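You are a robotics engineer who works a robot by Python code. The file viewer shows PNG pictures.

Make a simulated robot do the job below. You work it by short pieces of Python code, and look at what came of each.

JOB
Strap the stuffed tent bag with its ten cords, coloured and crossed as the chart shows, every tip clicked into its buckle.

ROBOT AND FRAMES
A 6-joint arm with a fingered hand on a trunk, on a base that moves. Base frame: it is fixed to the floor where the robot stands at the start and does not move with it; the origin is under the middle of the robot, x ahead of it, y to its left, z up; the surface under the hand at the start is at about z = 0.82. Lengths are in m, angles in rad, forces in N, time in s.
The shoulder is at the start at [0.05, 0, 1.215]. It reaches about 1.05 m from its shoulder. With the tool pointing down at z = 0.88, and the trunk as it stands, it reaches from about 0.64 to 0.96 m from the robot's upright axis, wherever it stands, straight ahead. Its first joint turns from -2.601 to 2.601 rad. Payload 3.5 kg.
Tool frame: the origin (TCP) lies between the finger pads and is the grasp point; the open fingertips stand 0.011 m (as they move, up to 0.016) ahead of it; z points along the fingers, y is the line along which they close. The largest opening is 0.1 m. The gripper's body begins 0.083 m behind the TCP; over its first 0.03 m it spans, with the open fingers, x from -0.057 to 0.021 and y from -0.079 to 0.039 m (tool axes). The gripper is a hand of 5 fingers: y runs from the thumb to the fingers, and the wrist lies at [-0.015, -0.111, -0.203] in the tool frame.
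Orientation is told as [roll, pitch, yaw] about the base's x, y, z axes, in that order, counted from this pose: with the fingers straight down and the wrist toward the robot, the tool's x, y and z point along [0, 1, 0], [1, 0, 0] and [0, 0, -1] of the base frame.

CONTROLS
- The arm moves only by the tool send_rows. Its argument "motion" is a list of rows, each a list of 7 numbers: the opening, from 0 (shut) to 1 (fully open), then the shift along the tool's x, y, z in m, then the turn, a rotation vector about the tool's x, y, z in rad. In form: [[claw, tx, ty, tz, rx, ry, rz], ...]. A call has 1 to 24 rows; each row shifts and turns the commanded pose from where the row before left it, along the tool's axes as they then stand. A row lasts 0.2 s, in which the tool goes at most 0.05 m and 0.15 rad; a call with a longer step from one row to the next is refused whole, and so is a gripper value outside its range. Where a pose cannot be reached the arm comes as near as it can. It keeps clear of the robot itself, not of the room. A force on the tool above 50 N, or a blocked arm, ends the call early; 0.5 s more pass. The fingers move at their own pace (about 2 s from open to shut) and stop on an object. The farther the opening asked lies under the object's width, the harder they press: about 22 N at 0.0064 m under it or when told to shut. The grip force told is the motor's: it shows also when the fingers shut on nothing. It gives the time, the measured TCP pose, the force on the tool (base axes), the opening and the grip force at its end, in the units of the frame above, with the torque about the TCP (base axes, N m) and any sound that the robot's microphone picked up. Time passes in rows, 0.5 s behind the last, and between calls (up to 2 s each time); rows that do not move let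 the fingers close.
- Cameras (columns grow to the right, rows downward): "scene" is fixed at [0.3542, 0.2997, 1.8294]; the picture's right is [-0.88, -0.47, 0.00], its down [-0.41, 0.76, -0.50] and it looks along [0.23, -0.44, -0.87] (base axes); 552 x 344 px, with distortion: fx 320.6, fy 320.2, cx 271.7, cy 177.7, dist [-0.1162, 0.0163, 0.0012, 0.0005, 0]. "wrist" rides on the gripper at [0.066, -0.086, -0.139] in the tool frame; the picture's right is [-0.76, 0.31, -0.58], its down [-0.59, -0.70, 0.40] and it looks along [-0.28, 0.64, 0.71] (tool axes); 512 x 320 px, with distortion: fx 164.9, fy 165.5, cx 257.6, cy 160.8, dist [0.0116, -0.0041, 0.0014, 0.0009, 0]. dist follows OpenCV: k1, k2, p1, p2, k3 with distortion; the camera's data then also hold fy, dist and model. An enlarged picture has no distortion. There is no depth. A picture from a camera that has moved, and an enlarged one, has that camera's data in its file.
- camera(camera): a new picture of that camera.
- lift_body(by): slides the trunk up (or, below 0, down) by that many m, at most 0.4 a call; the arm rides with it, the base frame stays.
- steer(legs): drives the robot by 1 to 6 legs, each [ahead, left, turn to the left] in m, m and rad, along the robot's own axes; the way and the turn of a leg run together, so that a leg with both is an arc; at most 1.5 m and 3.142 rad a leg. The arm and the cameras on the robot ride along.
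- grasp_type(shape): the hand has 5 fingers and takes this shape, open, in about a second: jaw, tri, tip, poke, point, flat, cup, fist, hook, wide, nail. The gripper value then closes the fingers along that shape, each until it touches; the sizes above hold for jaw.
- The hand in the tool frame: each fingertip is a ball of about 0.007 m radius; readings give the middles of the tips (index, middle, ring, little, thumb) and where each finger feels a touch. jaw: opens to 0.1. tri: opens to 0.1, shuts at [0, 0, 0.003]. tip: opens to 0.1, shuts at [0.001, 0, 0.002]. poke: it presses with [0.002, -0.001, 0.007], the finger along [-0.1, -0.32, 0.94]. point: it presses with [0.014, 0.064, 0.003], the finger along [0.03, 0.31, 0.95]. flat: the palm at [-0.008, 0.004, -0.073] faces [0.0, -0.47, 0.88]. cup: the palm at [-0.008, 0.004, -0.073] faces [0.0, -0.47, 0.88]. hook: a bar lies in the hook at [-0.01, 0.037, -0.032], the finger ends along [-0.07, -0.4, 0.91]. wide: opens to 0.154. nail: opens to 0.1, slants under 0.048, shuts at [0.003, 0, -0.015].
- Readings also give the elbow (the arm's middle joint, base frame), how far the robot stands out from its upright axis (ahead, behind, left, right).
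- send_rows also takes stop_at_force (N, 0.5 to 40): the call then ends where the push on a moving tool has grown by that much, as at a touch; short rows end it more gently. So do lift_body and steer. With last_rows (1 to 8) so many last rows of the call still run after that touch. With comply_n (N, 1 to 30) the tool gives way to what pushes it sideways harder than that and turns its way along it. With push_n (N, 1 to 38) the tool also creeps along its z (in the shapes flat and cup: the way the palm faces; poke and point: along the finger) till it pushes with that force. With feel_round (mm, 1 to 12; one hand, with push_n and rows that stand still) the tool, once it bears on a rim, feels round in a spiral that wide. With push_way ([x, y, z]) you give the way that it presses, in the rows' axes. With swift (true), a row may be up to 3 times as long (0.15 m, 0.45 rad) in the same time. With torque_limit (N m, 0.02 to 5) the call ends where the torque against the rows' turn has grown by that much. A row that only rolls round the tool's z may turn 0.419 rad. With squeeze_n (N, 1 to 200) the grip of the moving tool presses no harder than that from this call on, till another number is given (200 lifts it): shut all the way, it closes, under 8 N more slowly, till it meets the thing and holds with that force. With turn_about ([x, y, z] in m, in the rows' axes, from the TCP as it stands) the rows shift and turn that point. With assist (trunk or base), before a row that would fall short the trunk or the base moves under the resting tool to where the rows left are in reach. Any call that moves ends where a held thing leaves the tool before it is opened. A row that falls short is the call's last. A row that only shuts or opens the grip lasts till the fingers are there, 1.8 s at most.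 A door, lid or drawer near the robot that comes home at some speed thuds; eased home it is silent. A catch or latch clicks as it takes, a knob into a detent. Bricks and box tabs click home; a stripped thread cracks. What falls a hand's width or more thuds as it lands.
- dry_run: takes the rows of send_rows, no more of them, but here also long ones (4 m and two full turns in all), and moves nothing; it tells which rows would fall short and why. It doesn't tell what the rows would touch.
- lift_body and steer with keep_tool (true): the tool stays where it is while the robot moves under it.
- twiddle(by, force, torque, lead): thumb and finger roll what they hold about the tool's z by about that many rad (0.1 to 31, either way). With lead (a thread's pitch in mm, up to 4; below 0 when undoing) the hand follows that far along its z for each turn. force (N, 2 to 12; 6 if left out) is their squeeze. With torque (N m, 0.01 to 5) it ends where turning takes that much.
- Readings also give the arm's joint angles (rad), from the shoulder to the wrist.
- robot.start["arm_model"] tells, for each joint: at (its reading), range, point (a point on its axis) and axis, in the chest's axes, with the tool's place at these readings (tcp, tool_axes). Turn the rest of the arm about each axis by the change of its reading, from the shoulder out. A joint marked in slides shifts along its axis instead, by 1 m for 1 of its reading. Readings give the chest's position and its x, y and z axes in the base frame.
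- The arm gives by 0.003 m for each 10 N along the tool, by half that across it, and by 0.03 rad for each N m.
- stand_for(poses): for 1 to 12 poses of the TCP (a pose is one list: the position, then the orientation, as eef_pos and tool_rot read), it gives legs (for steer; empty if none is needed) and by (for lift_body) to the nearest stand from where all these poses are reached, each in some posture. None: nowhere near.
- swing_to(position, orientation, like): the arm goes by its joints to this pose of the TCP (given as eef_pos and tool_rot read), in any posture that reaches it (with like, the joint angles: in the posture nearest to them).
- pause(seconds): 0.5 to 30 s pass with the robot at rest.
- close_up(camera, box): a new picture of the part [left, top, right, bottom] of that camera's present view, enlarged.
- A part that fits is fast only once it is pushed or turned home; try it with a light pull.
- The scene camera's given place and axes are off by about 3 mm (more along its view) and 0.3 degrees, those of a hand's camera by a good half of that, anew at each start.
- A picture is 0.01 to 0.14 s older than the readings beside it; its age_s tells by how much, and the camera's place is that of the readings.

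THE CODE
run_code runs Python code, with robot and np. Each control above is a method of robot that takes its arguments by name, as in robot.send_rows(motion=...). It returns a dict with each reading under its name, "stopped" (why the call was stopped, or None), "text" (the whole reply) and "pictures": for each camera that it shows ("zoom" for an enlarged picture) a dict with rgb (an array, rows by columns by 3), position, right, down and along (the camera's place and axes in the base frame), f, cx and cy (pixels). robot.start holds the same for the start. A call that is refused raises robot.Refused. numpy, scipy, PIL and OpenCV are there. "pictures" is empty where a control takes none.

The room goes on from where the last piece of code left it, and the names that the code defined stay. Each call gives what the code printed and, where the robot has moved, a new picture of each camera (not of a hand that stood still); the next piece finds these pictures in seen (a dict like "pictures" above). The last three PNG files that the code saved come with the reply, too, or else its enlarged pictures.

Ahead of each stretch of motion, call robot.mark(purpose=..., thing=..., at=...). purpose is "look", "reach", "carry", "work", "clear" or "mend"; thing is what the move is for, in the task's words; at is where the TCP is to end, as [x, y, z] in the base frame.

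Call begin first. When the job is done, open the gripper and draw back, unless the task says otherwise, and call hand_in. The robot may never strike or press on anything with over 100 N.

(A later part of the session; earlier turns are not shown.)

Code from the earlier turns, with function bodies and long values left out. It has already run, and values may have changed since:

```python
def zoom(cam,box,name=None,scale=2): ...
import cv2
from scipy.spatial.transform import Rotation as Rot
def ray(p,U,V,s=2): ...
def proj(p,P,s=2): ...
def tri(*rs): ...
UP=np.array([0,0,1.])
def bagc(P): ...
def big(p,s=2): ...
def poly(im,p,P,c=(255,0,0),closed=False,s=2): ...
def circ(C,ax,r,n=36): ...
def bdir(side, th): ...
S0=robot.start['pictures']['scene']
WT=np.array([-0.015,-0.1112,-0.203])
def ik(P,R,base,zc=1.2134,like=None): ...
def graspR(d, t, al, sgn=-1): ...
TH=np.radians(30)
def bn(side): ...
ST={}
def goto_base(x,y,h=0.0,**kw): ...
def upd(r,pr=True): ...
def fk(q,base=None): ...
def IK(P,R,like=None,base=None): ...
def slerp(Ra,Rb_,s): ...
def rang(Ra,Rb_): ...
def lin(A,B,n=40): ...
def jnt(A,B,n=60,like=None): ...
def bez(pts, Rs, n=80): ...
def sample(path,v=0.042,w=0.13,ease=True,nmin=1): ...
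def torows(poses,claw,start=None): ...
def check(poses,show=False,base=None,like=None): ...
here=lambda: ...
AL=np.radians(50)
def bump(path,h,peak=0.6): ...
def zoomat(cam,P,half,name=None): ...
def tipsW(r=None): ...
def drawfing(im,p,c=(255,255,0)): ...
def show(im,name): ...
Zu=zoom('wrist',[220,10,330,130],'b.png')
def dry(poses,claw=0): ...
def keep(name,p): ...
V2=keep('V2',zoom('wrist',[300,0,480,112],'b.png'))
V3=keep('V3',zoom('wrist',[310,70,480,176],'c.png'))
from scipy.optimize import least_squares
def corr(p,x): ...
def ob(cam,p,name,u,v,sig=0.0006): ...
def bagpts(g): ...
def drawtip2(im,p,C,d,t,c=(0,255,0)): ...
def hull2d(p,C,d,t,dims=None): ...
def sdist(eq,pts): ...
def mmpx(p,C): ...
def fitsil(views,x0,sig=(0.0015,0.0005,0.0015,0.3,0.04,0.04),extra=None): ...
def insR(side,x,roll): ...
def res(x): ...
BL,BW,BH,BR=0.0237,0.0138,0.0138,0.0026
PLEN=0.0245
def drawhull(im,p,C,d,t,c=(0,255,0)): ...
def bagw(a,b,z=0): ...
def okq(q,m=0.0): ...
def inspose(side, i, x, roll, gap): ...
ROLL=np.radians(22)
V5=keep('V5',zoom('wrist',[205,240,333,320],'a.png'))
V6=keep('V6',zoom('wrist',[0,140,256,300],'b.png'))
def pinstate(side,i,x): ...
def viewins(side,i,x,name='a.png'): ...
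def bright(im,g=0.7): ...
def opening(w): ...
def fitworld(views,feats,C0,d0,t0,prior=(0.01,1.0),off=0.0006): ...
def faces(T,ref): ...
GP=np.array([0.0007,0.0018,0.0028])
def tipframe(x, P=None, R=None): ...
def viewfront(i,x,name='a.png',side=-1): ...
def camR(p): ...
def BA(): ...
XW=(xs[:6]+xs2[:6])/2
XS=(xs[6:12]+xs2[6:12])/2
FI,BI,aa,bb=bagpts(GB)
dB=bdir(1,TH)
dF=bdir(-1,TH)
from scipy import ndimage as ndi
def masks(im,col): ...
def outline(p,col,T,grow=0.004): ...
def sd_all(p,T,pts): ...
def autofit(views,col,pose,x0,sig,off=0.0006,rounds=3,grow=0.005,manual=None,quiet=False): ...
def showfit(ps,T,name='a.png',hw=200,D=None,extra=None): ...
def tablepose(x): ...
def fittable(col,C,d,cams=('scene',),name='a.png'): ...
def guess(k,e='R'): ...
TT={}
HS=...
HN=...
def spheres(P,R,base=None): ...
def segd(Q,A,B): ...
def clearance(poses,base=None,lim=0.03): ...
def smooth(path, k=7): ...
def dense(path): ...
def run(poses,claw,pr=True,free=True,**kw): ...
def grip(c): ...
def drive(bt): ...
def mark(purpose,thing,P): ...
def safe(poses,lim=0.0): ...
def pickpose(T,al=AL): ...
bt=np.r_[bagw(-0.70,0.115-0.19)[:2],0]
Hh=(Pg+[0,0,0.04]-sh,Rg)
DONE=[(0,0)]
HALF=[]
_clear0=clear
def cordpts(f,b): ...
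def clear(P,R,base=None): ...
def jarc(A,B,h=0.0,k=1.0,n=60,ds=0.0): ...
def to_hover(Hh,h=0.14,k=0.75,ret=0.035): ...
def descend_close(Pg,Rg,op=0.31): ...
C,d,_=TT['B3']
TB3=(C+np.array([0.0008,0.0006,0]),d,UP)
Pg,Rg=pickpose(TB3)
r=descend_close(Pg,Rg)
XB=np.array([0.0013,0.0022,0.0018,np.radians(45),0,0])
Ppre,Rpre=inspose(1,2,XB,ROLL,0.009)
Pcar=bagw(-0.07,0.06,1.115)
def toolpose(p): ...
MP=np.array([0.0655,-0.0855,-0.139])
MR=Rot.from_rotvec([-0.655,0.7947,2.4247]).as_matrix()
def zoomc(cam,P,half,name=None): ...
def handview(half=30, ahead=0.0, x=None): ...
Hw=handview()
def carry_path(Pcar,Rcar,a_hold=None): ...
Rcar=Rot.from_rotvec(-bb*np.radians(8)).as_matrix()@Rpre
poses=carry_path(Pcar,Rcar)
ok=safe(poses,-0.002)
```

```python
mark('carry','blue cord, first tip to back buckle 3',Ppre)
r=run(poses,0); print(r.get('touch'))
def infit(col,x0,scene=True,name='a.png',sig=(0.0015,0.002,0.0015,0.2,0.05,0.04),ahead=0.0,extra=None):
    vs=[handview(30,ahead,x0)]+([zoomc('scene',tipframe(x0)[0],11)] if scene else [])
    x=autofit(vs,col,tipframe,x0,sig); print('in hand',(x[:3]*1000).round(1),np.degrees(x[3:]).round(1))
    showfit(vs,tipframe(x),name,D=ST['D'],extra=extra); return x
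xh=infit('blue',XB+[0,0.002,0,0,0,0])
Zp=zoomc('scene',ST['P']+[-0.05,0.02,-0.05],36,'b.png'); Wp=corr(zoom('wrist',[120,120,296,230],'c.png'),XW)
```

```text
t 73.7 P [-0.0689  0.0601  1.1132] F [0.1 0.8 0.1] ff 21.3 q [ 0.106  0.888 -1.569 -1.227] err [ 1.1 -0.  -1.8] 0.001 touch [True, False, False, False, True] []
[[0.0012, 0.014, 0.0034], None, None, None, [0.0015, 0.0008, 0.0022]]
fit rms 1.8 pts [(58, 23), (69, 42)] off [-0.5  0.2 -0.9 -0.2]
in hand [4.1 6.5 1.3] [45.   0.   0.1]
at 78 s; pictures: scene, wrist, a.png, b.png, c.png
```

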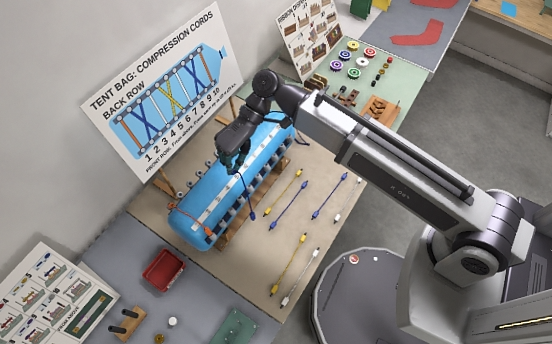

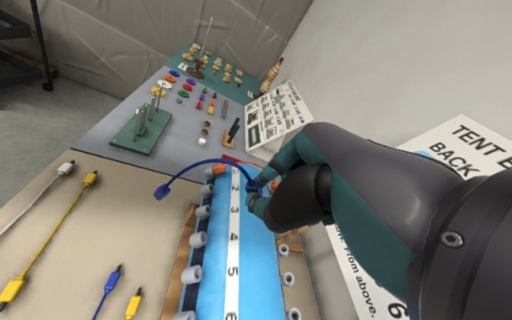

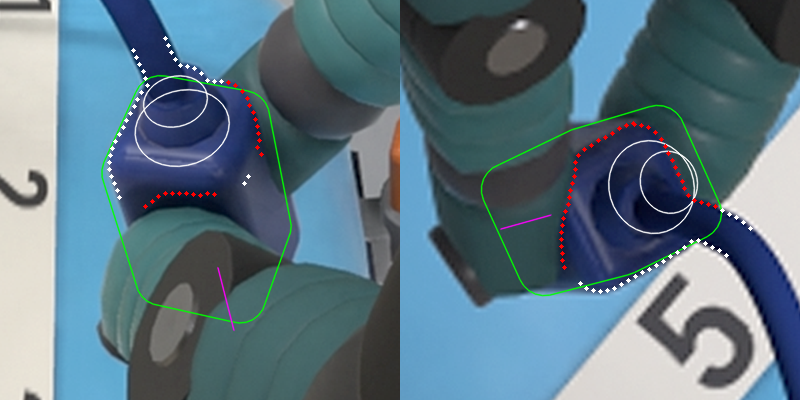

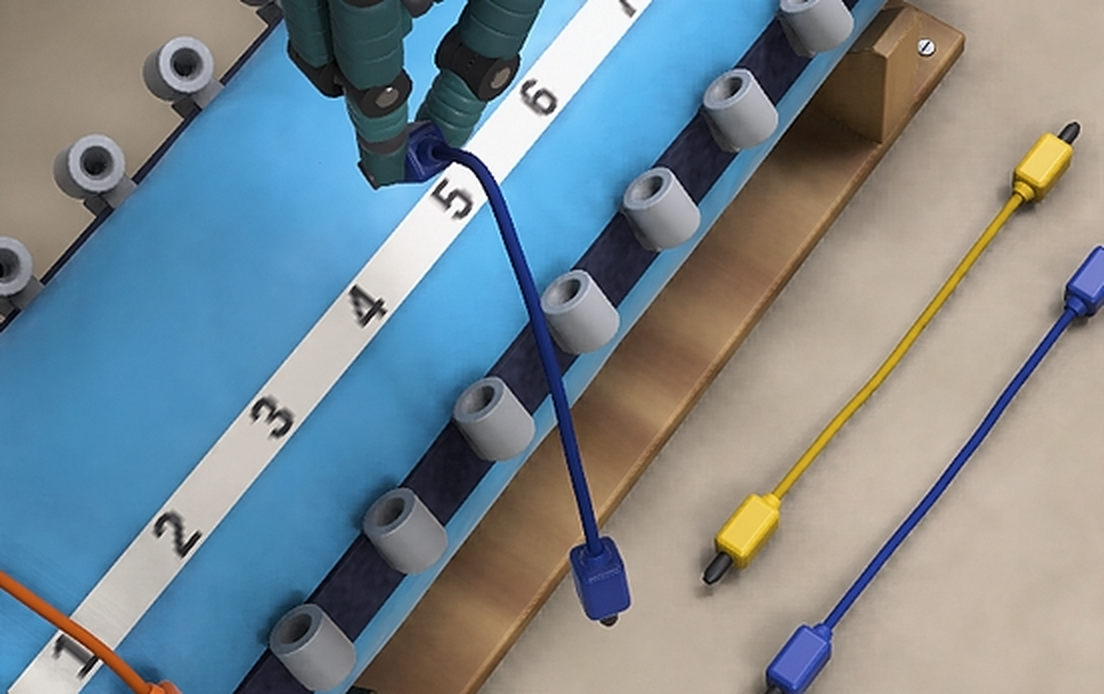

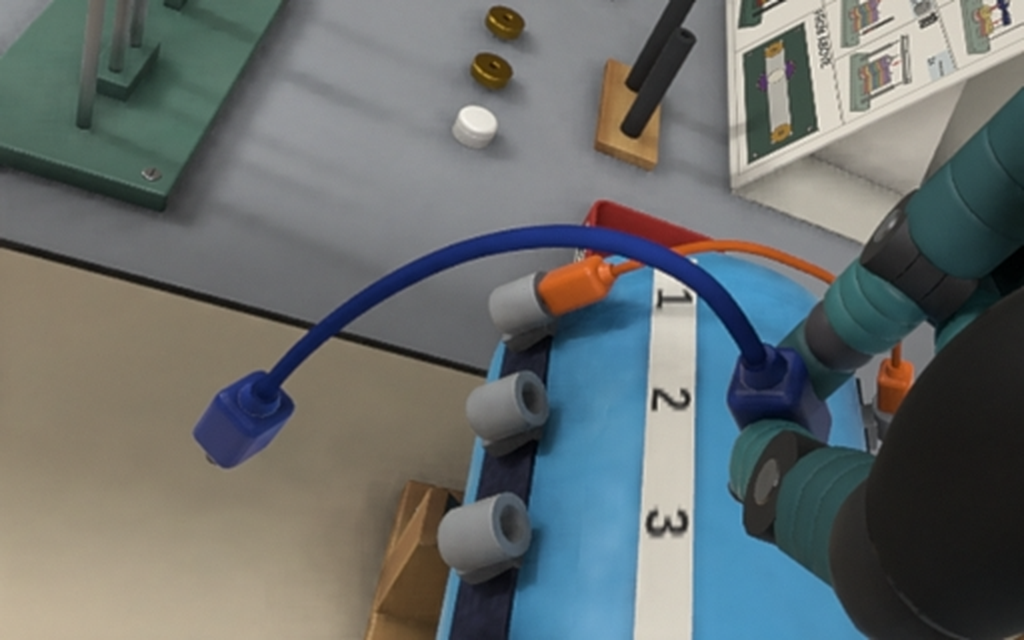

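```python
W0=robot.start['pictures']['wrist']
def zoomat(cam,P,half,name=None):
    if cam=='scene': p=S0
    else:
        p=dict(W0); p['position']=ST['P']+ST['R']@MP; p['right'],p['down'],p['along']=(ST['R']@MR).T
    u,v=proj(p,P,1); H,W=p['rgb'].shape[:2]; hw=half*1.6
    u=min(max(u,hw),W-hw); v=min(max(v,half),H-half)
    return zoom(cam,[int(round(u-hw)),int(round(v-half)),int(round(u+hw)),int(round(v+half))],name)
def masks(im,col):
    hsv=cv2.cvtColor(cv2.GaussianBlur(im,(0,0),1.5),cv2.COLOR_RGB2HSV_FULL).astype(float); H=hsv[...,0]*360/256; S=hsv[...,1]/255; V=hsv[...,2]/255
    m={'blue':(H>216)&(H<268)&(S>0.2)&(V>0.07),'orange':(H>9)&(H<30)&(S>0.33)&(V>0.1),'yellow':(H>36)&(H<62)&(S>0.4)&(V>0.1),'white':(S<0.09)&(V>0.55)}[col]
    hand=((H>150)&(H<197)&(S>0.12))|(V<0.25)
    return m,hand&~m
Pf=tri(ray(Zp,600,582),ray(Wp,243,420)); print(bagc(Pf[0]),Pf[1],bagc(Pf[0])-bagc(ST['P']))
xh=infit('blue',XB+[0,0.004,0,0,0,0])
```

```text
[-0.1552  0.1082  1.0048] [0.0005, 0.0005] [-0.0857  0.0482 -0.1094]
fit rms 1.69 pts [(62, 28), (66, 34)] off [-1.1  0.1 -1.3 -0.2]
in hand [4.1 5.8 0.8] [45.4  3.9  0.1]
at 78 s; pictures: a.png
```

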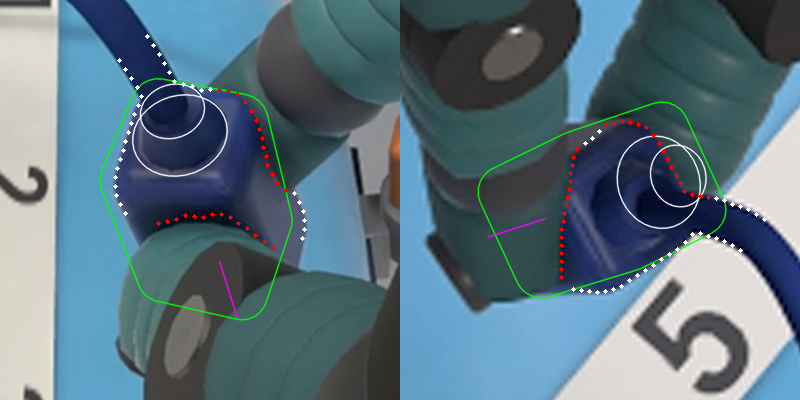

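```python
import inspect
def outline(p,col,T,grow=0.004):
    im=big(p); m,hand=masks(im,col); C,d,t=T; mp=mmpx(p,C)
    q,_=hull2d(p,C,d,t,(BL+2*grow,BW+2*grow,BH+2*grow,BR)); reg=np.zeros(m.shape,np.uint8); cv2.fillConvexPoly(reg,np.round(q).astype(np.int32),1)
    mm=ndi.binary_fill_holes(m&(reg>0)); rr=0.0024/mp
    mm=ndi.distance_transform_edt(~(ndi.distance_transform_edt(mm)>rr))<=rr
    lab,n=ndi.label(mm)
    if n==0 or mm.all(): return np.zeros((0,2)),np.zeros(0,bool)
    mm=(lab==1+np.argmax(ndi.sum(mm,lab,range(1,n+1)))).astype(np.uint8)
    c=max(cv2.findContours(mm,cv2.RETR_EXTERNAL,cv2.CHAIN_APPROX_NONE)[0],key=len)[:,0]; c=c[::max(1,len(c)//70)]
    rad=max(4,int(0.0009/mp)); ker=np.ones((2*rad+1,)*2,np.float32)/(2*rad+1)**2
    hd=cv2.filter2D(hand.astype(np.float32),-1,ker); ex=cv2.filter2D((m&(mm==0)).astype(np.float32),-1,ker); inner=cv2.erode(reg,np.ones((5,5),np.uint8))
    keepm=(ex[c[:,1],c[:,0]]<0.15)&(inner[c[:,1],c[:,0]]>0); c=c[keepm]
    return c.astype(float),hd[c[:,1],c[:,0]]>0.17
def autofit(views,col,pose,x0,sig,off=0.0005,rounds=3,grow=0.005,manual=None,quiet=False):
    n=len(views); x=np.r_[x0,np.zeros(2*n)]; k=len(x0); x0=np.array(x0,float); sig=np.array(sig); off=np.repeat(np.broadcast_to(off,n),2)
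    for it in range(rounds):
        D=[outline(p,col,pose(x[:k]),grow if it==0 else 0.003) if manual is None or manual[i] is None else (np.array(manual[i],float),np.zeros(len(manual[i]),bool)) for i,p in enumerate(views)]
        def res(x):
            T=pose(x[:k]); out=[]
            for i,(p,(pts,hd)) in enumerate(zip(views,D)):
                if len(pts)==0: continue
                m=mmpx(p,T[0]); s1,s2=sd_all(p,T,pts+x[k+2*i:k+2*i+2]/m); s=np.minimum(s1,s2)*m
                s=np.where(hd&(s<0),0.0005*np.tanh(s/0.0008),s)*np.where(s2<s1,0.3,1); out+=list(s/0.00035)
            return np.r_[out,(x[:k]-x0)/sig*1.5,x[k:]/off*2]
        s=least_squares(res,x,x_scale=np.r_[np.where(sig>0.015,0.05,0.001),[1e-3]*2*n],loss='soft_l1',max_nfev=40); x=s.x
    if not quiet: print('fit rms',np.sqrt(np.mean(s.fun**2)).round(2),'pts',[(len(a),int(b.sum())) for a,b in D],'off',(x[k:]*1000).round(1))
    ST['D']=D; ST['off']=x[k:]; return x[:k]
def infit(col,x0,scene=True,name='a.png',sig=(0.0015,0.002,0.0015,0.2,0.05,0.04),ahead=0.0,extra=None,vs=None,manual=None):
    vs=vs or [handview(30,ahead,x0)]+([zoomc('scene',tipframe(x0)[0],11)] if scene else []); ST['vs']=vs
    x=autofit(vs,col,tipframe,x0,sig,off=[0.0001,0.0007][:len(vs)],manual=manual); C,d,t=tipframe(x,np.zeros(3),np.eye(3)); print('in hand',(x[:3]*1000).round(1),np.degrees(x[3:]).round(1),'pin',((C+d*PLEN)*1000).round(1))
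    showfit(vs,tipframe(x),name,D=ST['D'],extra=extra); return x
xh=infit('blue',XB+[0,0.004,0,0,0,0])
```

```text
fit rms 1.09 pts [(66, 36), (62, 40)] off [-0.   0.  -0.1 -0.3]
in hand [1.7 8.  3.2] [43.   3.9 -2.1] pin [-16.1   9.6  19.8]
at 78 s; pictures: a.png
```

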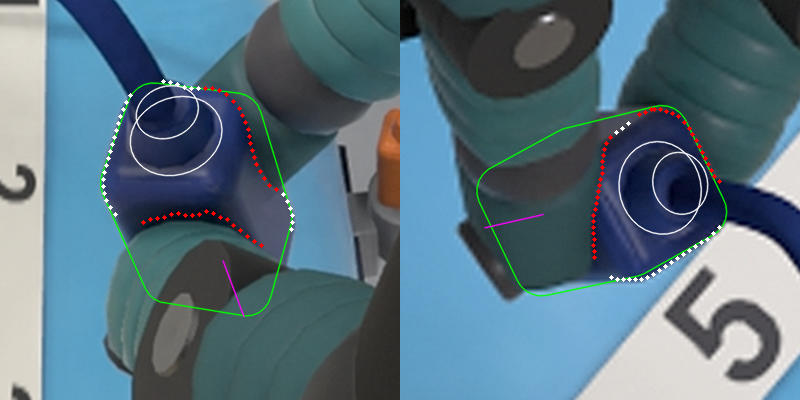

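```python
def drawmouth(side,i):
    M=(BI if side>0 else FI)[i]; d=bdir(side,TH)
    def f(im,p): poly(im,p,circ(M,d,0.0053),(255,255,0)); poly(im,p,circ(M,d,0.0095),(255,255,0))
    return f
xh=np.array([0.0016,0.0077,0.003,np.radians(43.5),0.03,-0.02])
Ppre,Rpre=inspose(1,2,xh,ROLL,0.008); P0,Rc=ST['cmd']
path=bez([P0,bagw(0.0,0.06,1.135),bagw(0.07,0.06,1.10),Ppre-0.05*dB,Ppre],[(0.15,Rc),(0.8,Rpre)])
poses=sample(path,v=0.025)
if safe(poses,-0.003):
    r=run(poses,0); print(r.get('touch'))
    xh=infit('blue',xh,extra=drawmouth(1,2),sig=(0.001,0.001,0.001,0.06,0.04,0.03)); print(pinstate(1,2,xh))
    Zp=zoomc('scene',bagw(-0.02,0.12,1.0),30,'b.png')
```

```text
n 11 bad [] min [ 1.507  0.117  0.874 -1.573 -1.222] max [ 1.688  0.259  0.888 -1.491 -1.135] maxstep 0.03
clear {'bag': (5, 'ttip', 10), 'buckle': (21, 'itip', 10)}
t 80.4 P [0.0611 0.1059 0.9998] F [-0.2 -0.5  0.4] ff 21.8 q [ 0.26   0.874 -1.492 -1.161] err [-0.5 -0.6 -1.4] 0.005 touch [True, False, False, False, True] []
[[0.0006, 0.0129, 0.0028], None, None, None, [0.0004, -0.0002, 0.0026]]
fit rms 1.03 pts [(65, 38), (61, 38)] off [ 0.   0.  -0.4  0.1]
in hand [1.7 6.9 3.2] [40.3  0.4 -5.4] pin [-16.9   7.1  19. ]
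[-7.6337  0.0562 -2.0033]
at 80 s; pictures: scene, wrist, a.png, b.png
```

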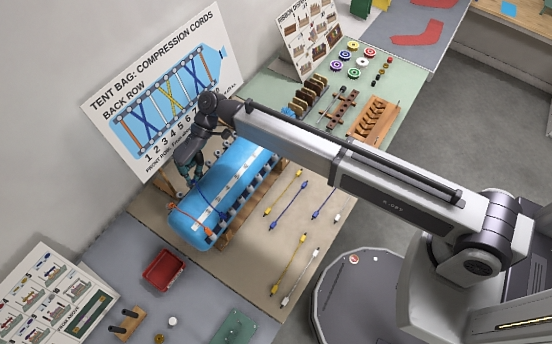

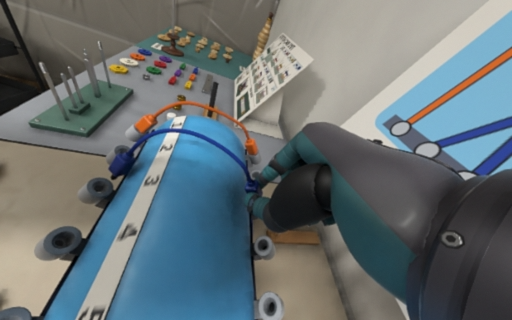

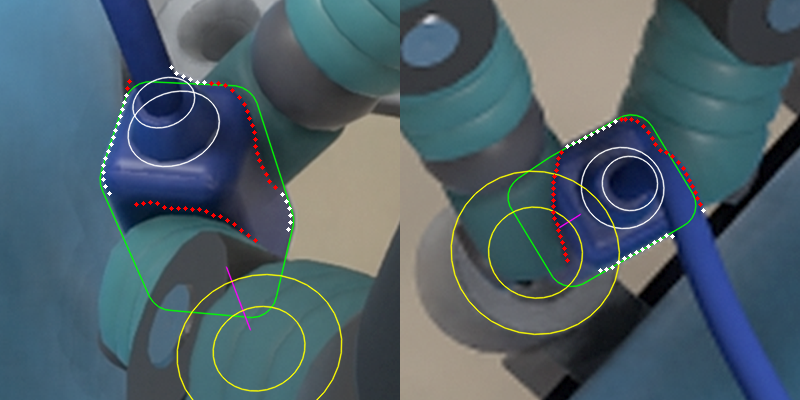

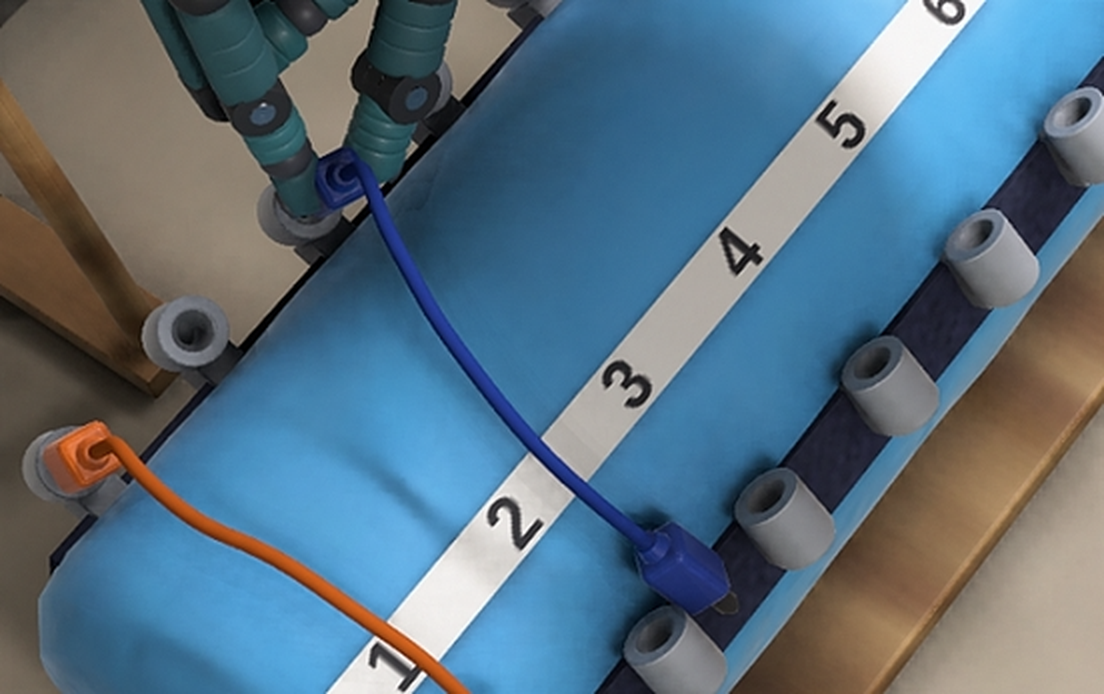

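```python
def press(side,i,x,roll,depth=0.0195,thing=''):
    d=bdir(side,TH); g0=-pinstate(side,i,x)[0]/1000
    mark('work','press %s tip into %s buckle %d'%(thing,'back' if side>0 else 'front',i+1),inspose(side,i,x,roll,-0.0125)[0])
    gs=[g for g in(0.0055,0.003) if g<g0-0.001]+[0.0,-0.0035,-0.007,-0.0105,-0.014,-0.017,-depth,-depth,-depth]
    r=run([inspose(side,i,x,roll,g) for g in gs],0,free=False,stop_at_force=26)
    print('pin',pinstate(side,i,x).round(1),'F',(np.array(r.get('mean force',r['ft_force']))@np.array([d,bn(side),bb]).T).round(1)); return r
def pullcheck(side,i,x,back=0.0105):
    d=bdir(side,TH); P0,Rc=ST['cmd']
    r=run([(P0-d*s,Rc) for s in(0.005,0.009,back,back,back)],0,free=False,pr=False); Fm=np.array(r['mean force'])@np.array([d,bn(side),bb]).T
    print('pull: pin',pinstate(side,i,x).round(1),'F',Fm.round(1),r.get('heard')); return Fm[0]
r=press(1,2,xh,ROLL,thing='blue')
if r.get('heard')=='snap': f=pullcheck(1,2,xh)
Hs,Hw=viewins(1,2,xh)
```

```text
t 82.7 P [0.0729 0.1073 0.9827] F [-8.73  0.34 14.73] ff 22.2 q [ 0.276  0.958 -1.477 -1.154] err [-2.5  0.3  5.6] 0.007 touch [True, False, False, False, True] ['heard: snap']
pin [13.4  0.6  0.2] F [-17.1  -0.2  -0.5]
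pull: pin [10.7 -0.6 -0.4] F [ 1.4 -2.5 -0.5] None
at 84 s; pictures: scene, wrist, a.png
```

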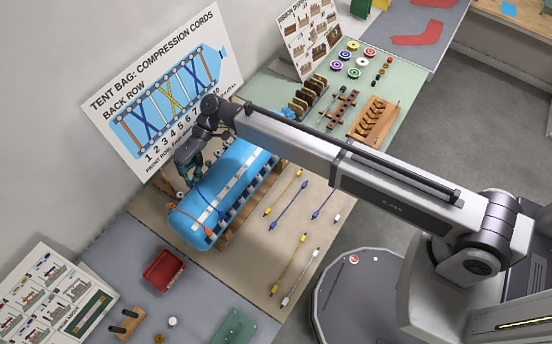

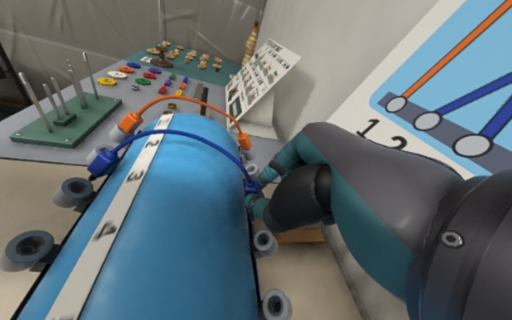

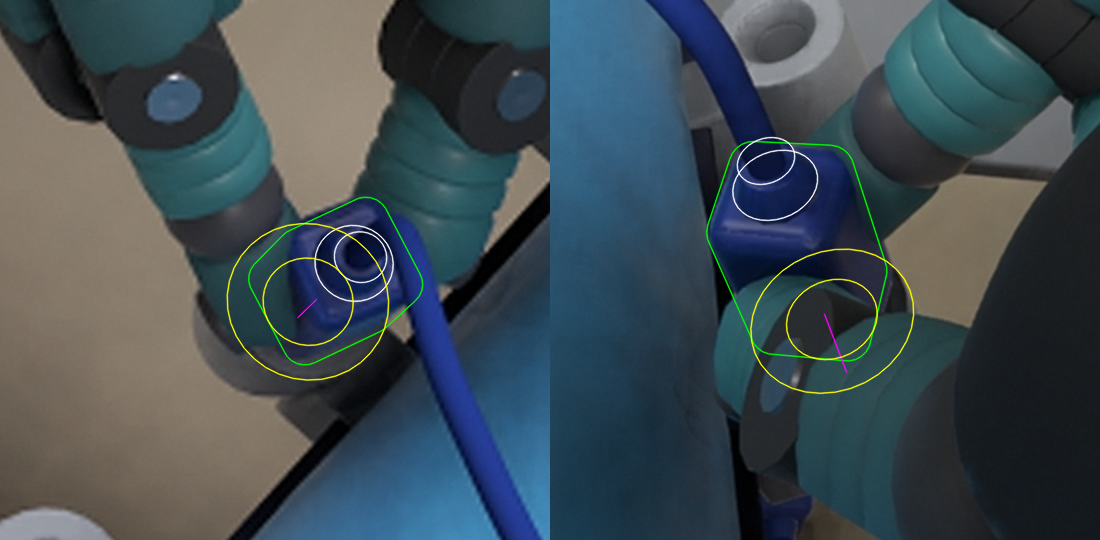

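```python
def release(side,i,thing,op=0.27):
    mark('clear','%s tip in %s buckle %d'%(thing,'back' if side>0 else 'front',i+1),ST['P']-ST['R'][:,2]*0.035)
    r=grip(op)
    if side>0: HALF.append(i)
    return r
def findtip(Pguess,hs=13,hw=30):
    Ts=zoomc('scene',Pguess,hs); Tw=zoomc('wrist',Pguess,hw)
    a=bright(big(Ts),0.75); b_=bright(big(Tw),0.75); show(np.hstack([a[:640,200:900],b_[:,150:850]]),'a.png'); return Ts,Tw
r=release(1,2,'blue')
Ts,Tw=findtip(bagw(-0.06,0.14,0.985))
```

```text
t 86.5 P [0.0702 0.1062 0.9863] F [ 0.04 -0.03 -0.29] ff 0.0 q [ 0.271  0.951 -1.477 -1.147] err [-0.  -1.   0.1] 0.006 touch [False, False, False, False, True] []
at 86 s; pictures: scene, wrist, a.png
```

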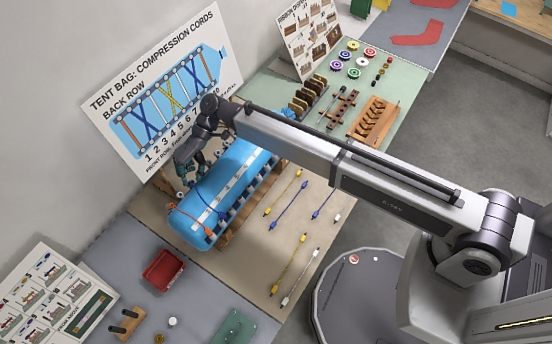

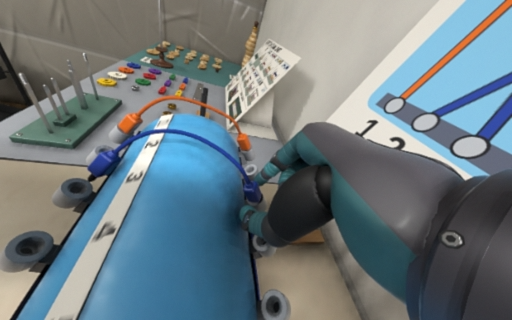

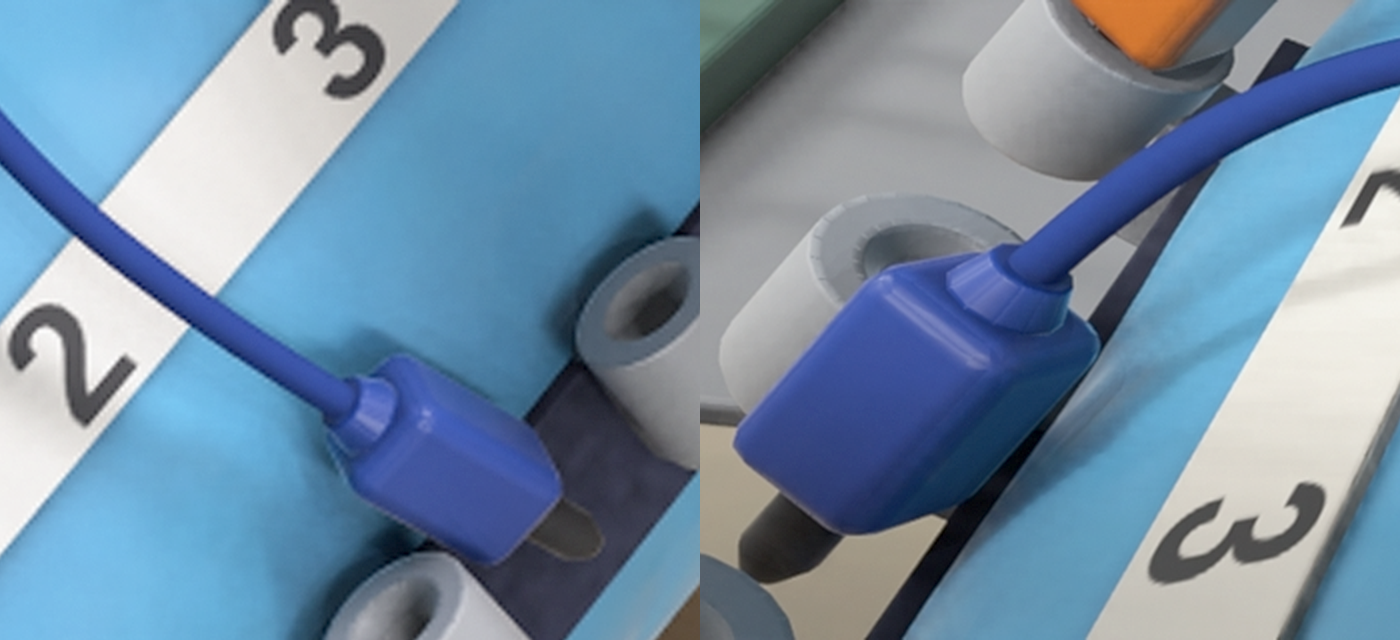

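```python
def fitfree(Ts,Tw,sS,sW,bootS,bootW,pinS,pinW):
    oS=np.array([200,0]); oW=np.array([-550,0])
    b0=tri(ray(Ts,*(bootS+oS)),ray(Tw,*(bootW+oW))); e0=tri(ray(Ts,*(pinS+oS)),ray(Tw,*(pinW+oW))); print('len',np.linalg.norm(e0[0]-b0[0]).round(4),b0[1],e0[1])
    d0=(e0[0]-b0[0])/np.linalg.norm(e0[0]-b0[0]); C0=(b0[0]*24+e0[0]*16)/40
    return fitworld([(Ts,np.array(sS)+oS),(Tw,np.array(sW)+oW)],[(0,-0.016,bootS+oS),(1,-0.016,bootW+oW),(0,0.0235,pinS+oS),(1,0.0235,pinW+oW)],C0,d0,-aa+UP)
A_=np.array
T=fitfree(Ts,Tw,[(385,362),(405,357),(470,390),(530,425),(558,475),(561,495),(530,532),(500,564),(480,563),(420,528),(355,487),(330,440)],
 [(885,267),(930,258),(1085,318),(1100,345),(1090,368),(1020,445),(960,507),(900,525),(855,533),(790,497),(738,455),(737,430),(810,348)],A_((343,405)),A_((1040,268)),A_((597,548)),A_((755,563)))
showfit([Ts,Tw],T,hw=230)
BM=np.array([aa,bb,UP]).T
def options(T,als=(35,45),GPx=None):
    C,d,t=T; y=np.cross(d,t); nrm=bagc(C)-[0,bagc(C)[1],0.918]; nrm/=np.linalg.norm(nrm)
    for tt in sorted([t,y,-t,-y],key=lambda v:-(v@BM)@nrm)[:2]:
        for a_ in als:
            R=graspR(d,tt,np.radians(a_),+1); P=C-R@GP; q=IK(P,R)
            print('top',(tt@BM).round(2),'tilt',np.degrees(np.arccos(min(1,(tt@BM)@nrm))).round(),a_,'q',q[3:].round(2),okq(q),{k:(round(v*1000),n) for k,(v,n) in clear(P,R).items() if v<0.012})
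options(T)
```

```text
len 0.0398 [0.0002, 0.0002] [0.0003, 0.0003]
C [-0.0725  0.1434  0.9754] d [-0.5564 -0.2652 -0.7874] t [-0.7965  0.4401  0.4146] off [ 0.4634 -0.178   0.1168 -0.1485] rms 0.74
top [-0.8   0.44  0.41] tilt 28.0 35 q [ 0.06 -0.07 -1.11 -1.12] True {'bag': (-5, 'itip'), 'buckle': (-3, 'itip'), 'blocks': (6, 'imid')}
top [-0.8   0.44  0.41] tilt 28.0 45 q [ 0.09  0.01 -1.25 -1.08] True {'bag': (-5, 'itip'), 'buckle': (-3, 'itip'), 'blocks': (5, 'imid')}
top [-0.24 -0.86  0.46] tilt 62.0 35 q [ 0.23  1.   -2.04 -2.43] False {'bag': (-20, 'tIP'), 'buckle': (2, 'itip')}
top [-0.24 -0.86  0.46] tilt 62.0 45 q [ 0.26  0.91 -2.11 -2.34] False {'bag': (-21, 'tIP'), 'buckle': (2, 'itip')}
at 86 s; pictures: a.png
```

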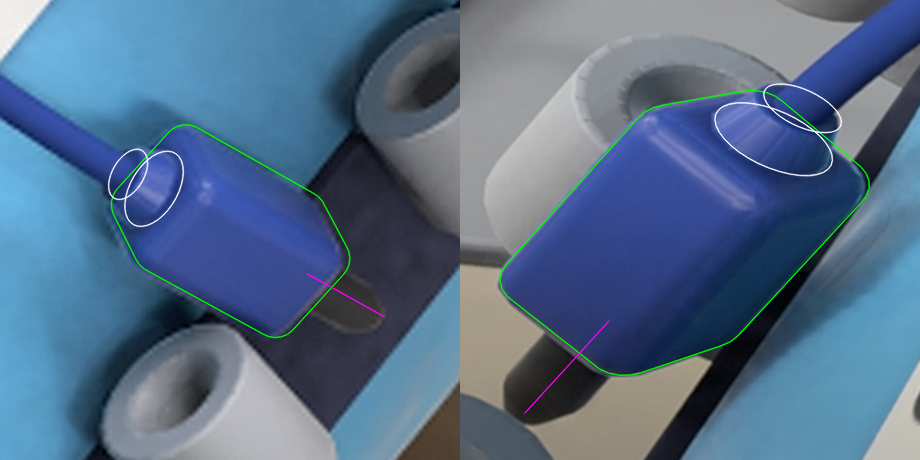

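```python
tang=[(V5,333,300),(V5,342,600),(V2,690,100),(V2,740,560),(V2,98,150),(V2,125,600),(V3,735,180),(V3,780,500),(V3,70,150),(V6,985,500),(Zu,517,250)]
Ls=[]
for p,u,v in tang:
    o,d=ray(corr(p,XW),u,v); o=bagc(o)[[0,2]]; d=(d@BM)[[0,2]]; d/=np.linalg.norm(d); Ls.append((o,np.array([-d[1],d[0]])))
s=least_squares(lambda x:[abs((x[:2]-o)@n)-x[2] for o,n in Ls],[0,0.918,0.08]); print(s.x,(s.fun*1000).round(1))
```

```text
[-0.0015  0.9186  0.0795] [ 0.2  0.9  1.3 -1.3 -0.8  1.2 -0.5 -0.5  0.5 -0.1 -1. ]
at 86 s; pictures: none, as the robot has not moved
```

```python
OPEN=[0.035]
def spheres(P,R,base=None):
    base=ST['base'] if base is None else base
    H=HS.copy(); h=OPEN[0]/2; H[0,1]=h+0.0065; H[3,1]=-h-0.0072; H[1,1]=0.022+h*0.5; H[4,1]=-0.022-h*0.85; H[5,1]=-0.04-h*0.45
    S=P+H[:,:3]@R.T; W=P+R@WT; sh=np.array([base[0]+0.048*np.cos(base[2]),base[1]+0.048*np.sin(base[2]),ST['zc']]); u=(sh-W)/np.linalg.norm(sh-W)
    return np.vstack([S,[W+u*s for s in(0.06,0.12,0.18,0.24,0.32,0.4)]]),np.r_[H[:,3],0.045,0.06,0.06,0.06,0.062,0.062]
def clear(P,R,base=None):
    D=_clear0(P,R,base); S,rad=spheres(P,R,base)
    def put(k,v): v=v-rad; D[k]=(float(v.min()),HN[int(v.argmin())])
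    vs=[]
    for M,d in((FI,dF),(BI,dB)):
        e=S[:,None]-M[None]; al=e@d; rr=np.linalg.norm(e-al[...,None]*d,axis=2); vs.append(np.hypot(np.maximum(rr-0.0097,0),np.maximum(np.maximum(-al,al-0.02),0)).min(1))
    put('buckle',np.min(vs,0))
    bl=[(FI[f],dF) for f,b in DONE]+[(BI[b],dB) for f,b in DONE]+[(BI[b],dB) for b in HALF]
    put('blocks',np.min([segd(S,M-d*0.006,M-d*0.019) for M,d in bl],0)-0.009)
    cp=np.vstack([cordpts(*x) for x in DONE]); put('cords',np.linalg.norm(S[:,None]-cp[None],axis=2).min(1)-0.002)
    return D
def bestpinch(T,op=0.026,als=(35,42),show_n=3):
    C,d,t=T; y=np.cross(d,t); out=[]; OPEN[0]=op
    for fi,tt in enumerate([t,y,-t,-y]):
        if tt@(-0.8*aa+0.6*UP)<0.3: continue
        for ro in(-14,-7,0,7,14):
            t2=Rot.from_rotvec(d*np.radians(ro)).as_matrix()@tt
            for a_ in als:
                R=graspR(d,t2,np.radians(a_),+1)
                if not okq(IK(C-R@GP,R),0.003): continue
                for sa in(0,0.002,0.004):
                    for st in(0,0.0015):
                        for gy in(0.0,0.002,0.0038):
                            P=C-d*sa+t2*st-R@np.array([0.0005,gy,0.003]); cl=clear(P,R); k=min(cl,key=lambda k:cl[k][0]); m=cl[k][0]
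                            sc=min(m,0.003)*1000-0.11*abs(ro)-0.25*sa*1000-0.4*st*1000-0.1*abs(gy-0.002)*1000-0.01*abs(a_-42)
                            out.append((sc,P,R,dict(face=fi,ro=ro,al=a_,back=sa,up=st,gy=gy,m=round(m*1000,1),at=(k,cl[k][1]))))
    out.sort(key=lambda o:-o[0])
    for o in out[:show_n]: print(round(o[0],1),o[3])
    return out[0][1:]
Pg,Rg,info=bestpinch(T)
def to_free(Pg,Rg,app=None):
    P0,Rc=ST['cmd']; zt=Rg[:,2] if app is None else app
    A=P0-Rc[:,2]*0.03; mid=(P0+Pg)/2; mid[2]=1.085
    path=lin((P0,Rc),(A,Rc),6)+bez([A,A-Rc[:,2]*0.03,mid,Pg-zt*0.075,Pg-zt*0.03],[(0,Rc),(0.9,Rg)])[1:]
    return sample(smooth(dense(path),2),v=0.03,w=0.14,ease=False)+[(Pg-zt*s,Rg) for s in(0.016,0.007,0.002,0)]
poses=to_free(Pg,Rg); ok=safe(poses,-0.003); clearance(poses[2:-3])
```

```text
-3.1 {'face': 0, 'ro': 0, 'al': 42, 'back': 0.004, 'up': 0, 'gy': 0.0038, 'm': -1.9, 'at': ('bag', 'itip')}
-3.1 {'face': 0, 'ro': 0, 'al': 35, 'back': 0.004, 'up': 0, 'gy': 0.0038, 'm': -1.9, 'at': ('bag', 'itip')}
-3.2 {'face': 0, 'ro': 0, 'al': 42, 'back': 0.004, 'up': 0.0015, 'gy': 0.0038, 'm': -1.4, 'at': ('buckle', 'itip')}
n 13 bad [] min [ 1.51   0.086 -0.027 -1.506 -1.15 ] max [ 1.669  0.272  0.934 -1.215 -1.064] maxstep 0.14
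clear {'bag': (-2, 'itip', 12), 'buckle': (-1, 'itip', 12), 'chart': (29, 'palm1', 0), 'blocks': (6, 'imid', 9), 'cords': (12, 'imid', 9)}
clear {'bag': (10, 'itip', 7), 'buckle': (8, 'itip', 7), 'blocks': (6, 'imid', 7), 'cords': (12, 'imid', 7)}
at 86 s; pictures: scene, wrist
```

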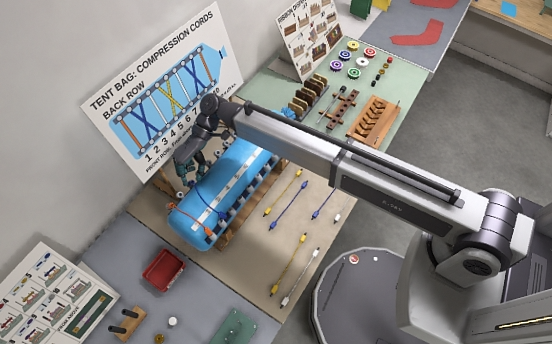

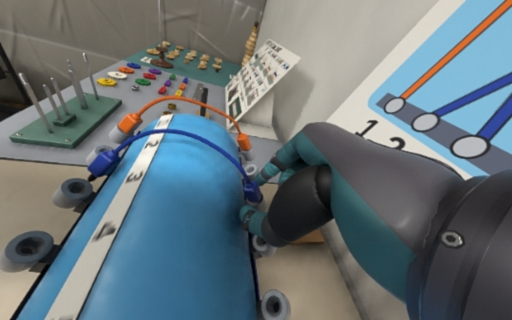

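```python
def bestpinch(T,op=0.026,als=(36,43),show_n=3,backs=(0,0.002,0.004,0.0055),wro=0.06):
    C,d,t=T; y=np.cross(d,t); out=[]; OPEN[0]=op
    for fi,tt in enumerate([t,y,-t,-y]):
        if tt@(-0.8*aa+0.6*UP)<0.4: continue
        for ro in(-14,-7,0,7,14):
            t2=Rot.from_rotvec(d*np.radians(ro)).as_matrix()@tt
            for a_ in als:
                R=graspR(d,t2,np.radians(a_),+1)
                if not okq(IK(C-R@GP,R),0.003): continue
                for sa in backs:
                    for st in(0,0.0015):
                        for gy in(0.0,0.002,0.004):
                            P=C-d*sa+t2*st-R@np.array([0.0005,gy,0.003]); cl=clear(P,R); k=min(cl,key=lambda k:cl[k][0]); m=cl[k][0]
                            sc=min(m,0.002)*1000-wro*abs(ro)-0.15*sa*1000-0.3*st*1000-0.1*abs(gy-0.002)*1000-0.01*abs(a_-42)
                            out.append((sc,P,R,dict(face=fi,ro=ro,al=a_,back=sa,up=st,gy=gy,m=round(m*1000,1),at=(k,cl[k][1]))))
    out.sort(key=lambda o:-o[0])
    for o in out[:show_n]: print(round(o[0],1),o[3])
    return out[0][1:]
Pg,Rg,info=bestpinch(T,show_n=5)
poses=to_free(Pg,Rg); ok=safe(poses,-0.003)
```

```text
-1.5 {'face': 0, 'ro': -7, 'al': 43, 'back': 0.0055, 'up': 0, 'gy': 0.004, 'm': -0.0, 'at': ('bag', 'itip')}
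-1.5 {'face': 0, 'ro': -7, 'al': 36, 'back': 0.0055, 'up': 0, 'gy': 0.004, 'm': 0.0, 'at': ('bag', 'itip')}
-1.8 {'face': 0, 'ro': -14, 'al': 43, 'back': 0.0055, 'up': 0, 'gy': 0.004, 'm': 0.1, 'at': ('buckle', 'itip')}
-1.8 {'face': 0, 'ro': -14, 'al': 36, 'back': 0.0055, 'up': 0, 'gy': 0.004, 'm': 0.1, 'at': ('buckle', 'itip')}
-1.8 {'face': 0, 'ro': -7, 'al': 43, 'back': 0.0055, 'up': 0.0015, 'gy': 0.004, 'm': 0.1, 'at': ('buckle', 'itip')}
n 13 bad [] min [ 1.508  0.089  0.102 -1.507 -1.232] max [ 1.668  0.272  0.938 -1.245 -1.131] maxstep 0.13
clear {'bag': (0, 'itip', 12), 'buckle': (0, 'itip', 12), 'chart': (29, 'palm1', 0), 'blocks': (9, 'imid', 10), 'cords': (16, 'imid', 9)}
at 86 s; pictures: scene, wrist
```

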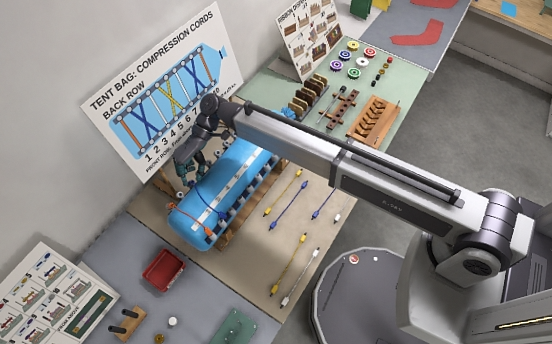

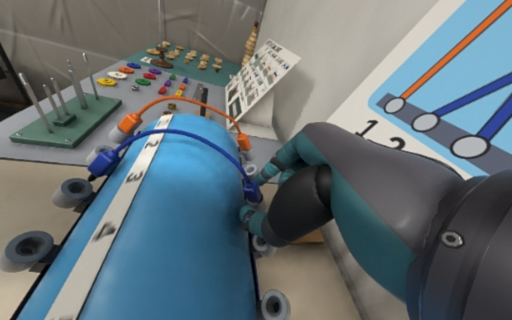

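```python
print(np.array([bagc(p[0]) for p in poses])[:8])
mark('reach','free tip of the blue cord',Pg)
r=run(poses,0.27)
Hw=zoomc('wrist',T[0],30); showfit([Hw],T,hw=300); print(ST['R'].T@(T[0]-ST['P']))
```

```text
[[ 0.0776  0.0969  1.0125]
 [ 0.0726  0.096   1.0289]
 [ 0.0546  0.1028  1.0424]
 [ 0.0296  0.1138  1.0516]
 [ 0.0036  0.1258  1.0556]
 [-0.0227  0.1381  1.0547]
 [-0.0483  0.1498  1.048 ]
 [-0.0686  0.1577  1.0349]]
t 89.4 P [-0.0709  0.1446  0.9861] F [-1.6  1.7  3.5] ff 0.2 q [ 0.093  0.115 -1.243 -1.232] err [-0.5  2.2  2. ] 0.005 touch [True, False, False, False, False] []
[0.0043 0.0029 0.0095]
at 89 s; pictures: scene, wrist, a.png
```

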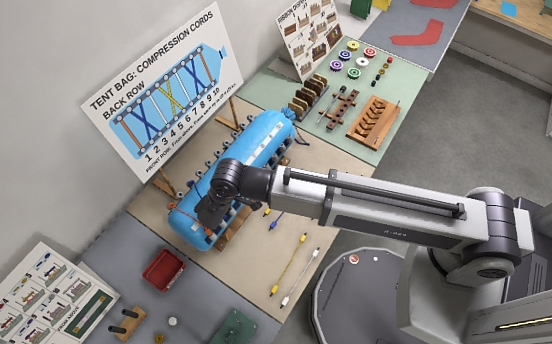

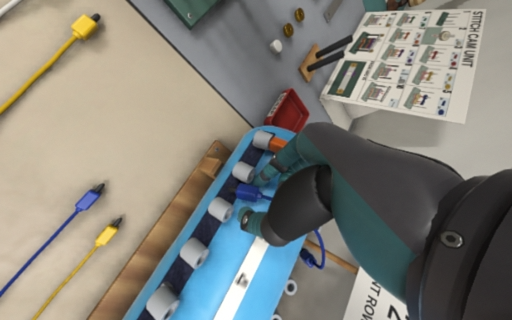

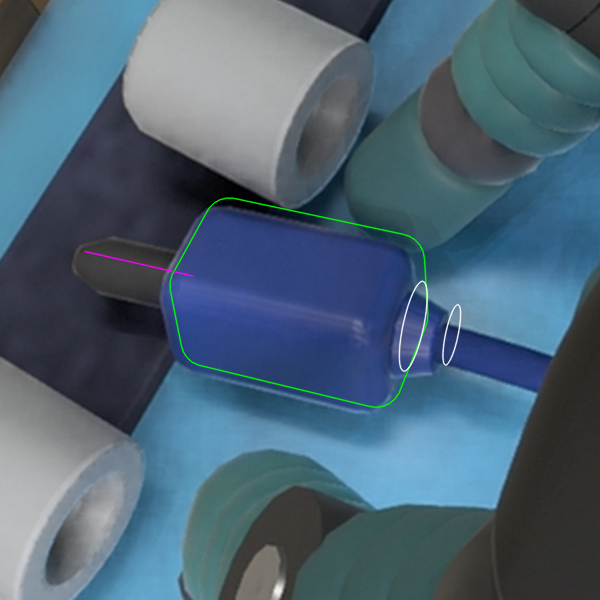

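```python
print(r['touch'],r['fingertips'][0])
r=run([ST['cmd']],0,free=False); print(r['touch'])
x0=np.array([0.0045,0.002,0.0075,np.pi-np.radians(43),0,np.radians(4)])
xh=infit('blue',x0,scene=False,sig=(0.002,0.001,0.002,0.1,0.08,0.1),ahead=0.005)
```

```text
[[-0.0055, 0.0232, 0.01], None, None, None, None] [0.0006, 0.0189, 0.0047]
t 91.9 P [-0.0705  0.1418  0.9839] F [-0.42  0.05  0.48] ff 0.0 q [ 0.093  0.113 -1.243 -1.232] err [-0.4 -0.6 -0.2] 0.004 touch [] []
Traceback (most recent call last):
  File "code70", line 3, in <module>
    r=run([ST['cmd']],0,free=False); print(r['touch'])
                                           ~^^^^^^^^^
KeyError: 'touch'
at 92 s; pictures: scene, wrist
```

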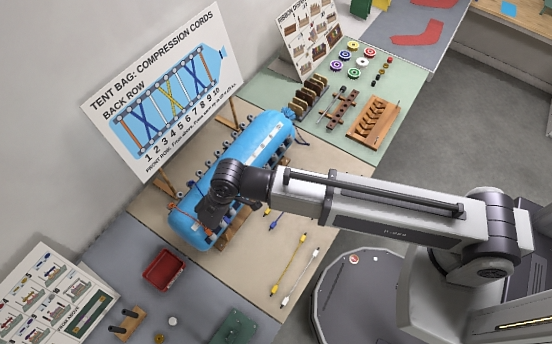

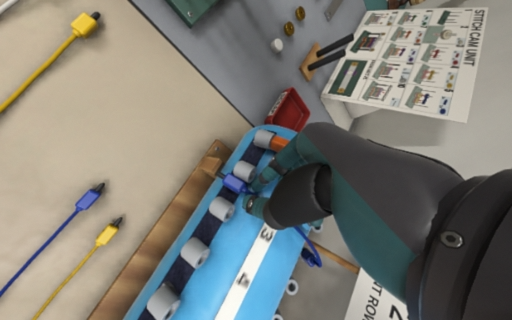

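```python
print(r['text'])
Tw=zoomc('wrist',bagw(-0.08,0.14,0.968),30,'a.png'); Ts=zoomc('scene',bagw(-0.07,0.14,0.975),20,'b.png')
```

```text
time_s: 91.9
eef_pos: [0.6556, 0.0397, 0.9839]
tool_rot: [-0.286, 0.411, 1.318]
ft_force: [0.2, -0.5, -0.9]
mean force: [-0.42, 0.05, 0.48]
wrist_torque: [-0.01, -0.03, 0.0]
gripper_width: 0.0052
finger_force: 0.0
shape: tip
fingertips: [[0.001, 0.0147, 0.0032], [-0.0086, -0.0099, -0.0318], [-0.0225, -0.0175, -0.0417], [-0.0332, -0.015, -0.0492], [0.001, -0.0075, 0.004]]
joint angles: [-0.253, 1.564, 0.0, 0.093, 0.113, -1.243, -1.232]
elbow: [0.5106, 0.0044, 1.211]
joints allow a turn about the tool's z of: [3.142, -1.396]
trunk travel left (down, up): [-0.71, 0.0]
robot x, y, heading: [0.0045, -0.1182, -0.0]
stands out: [0.701, 0.331, 0.31, 0.31]
chest position: [0.0028, -0.1135, 1.215]
chest axes: [[1.0, 0.0001, 0.0006], [-0.0001, 1.0, -0.001], [-0.0006, 0.001, 1.0]]
at 92 s; pictures: a.png, b.png
```

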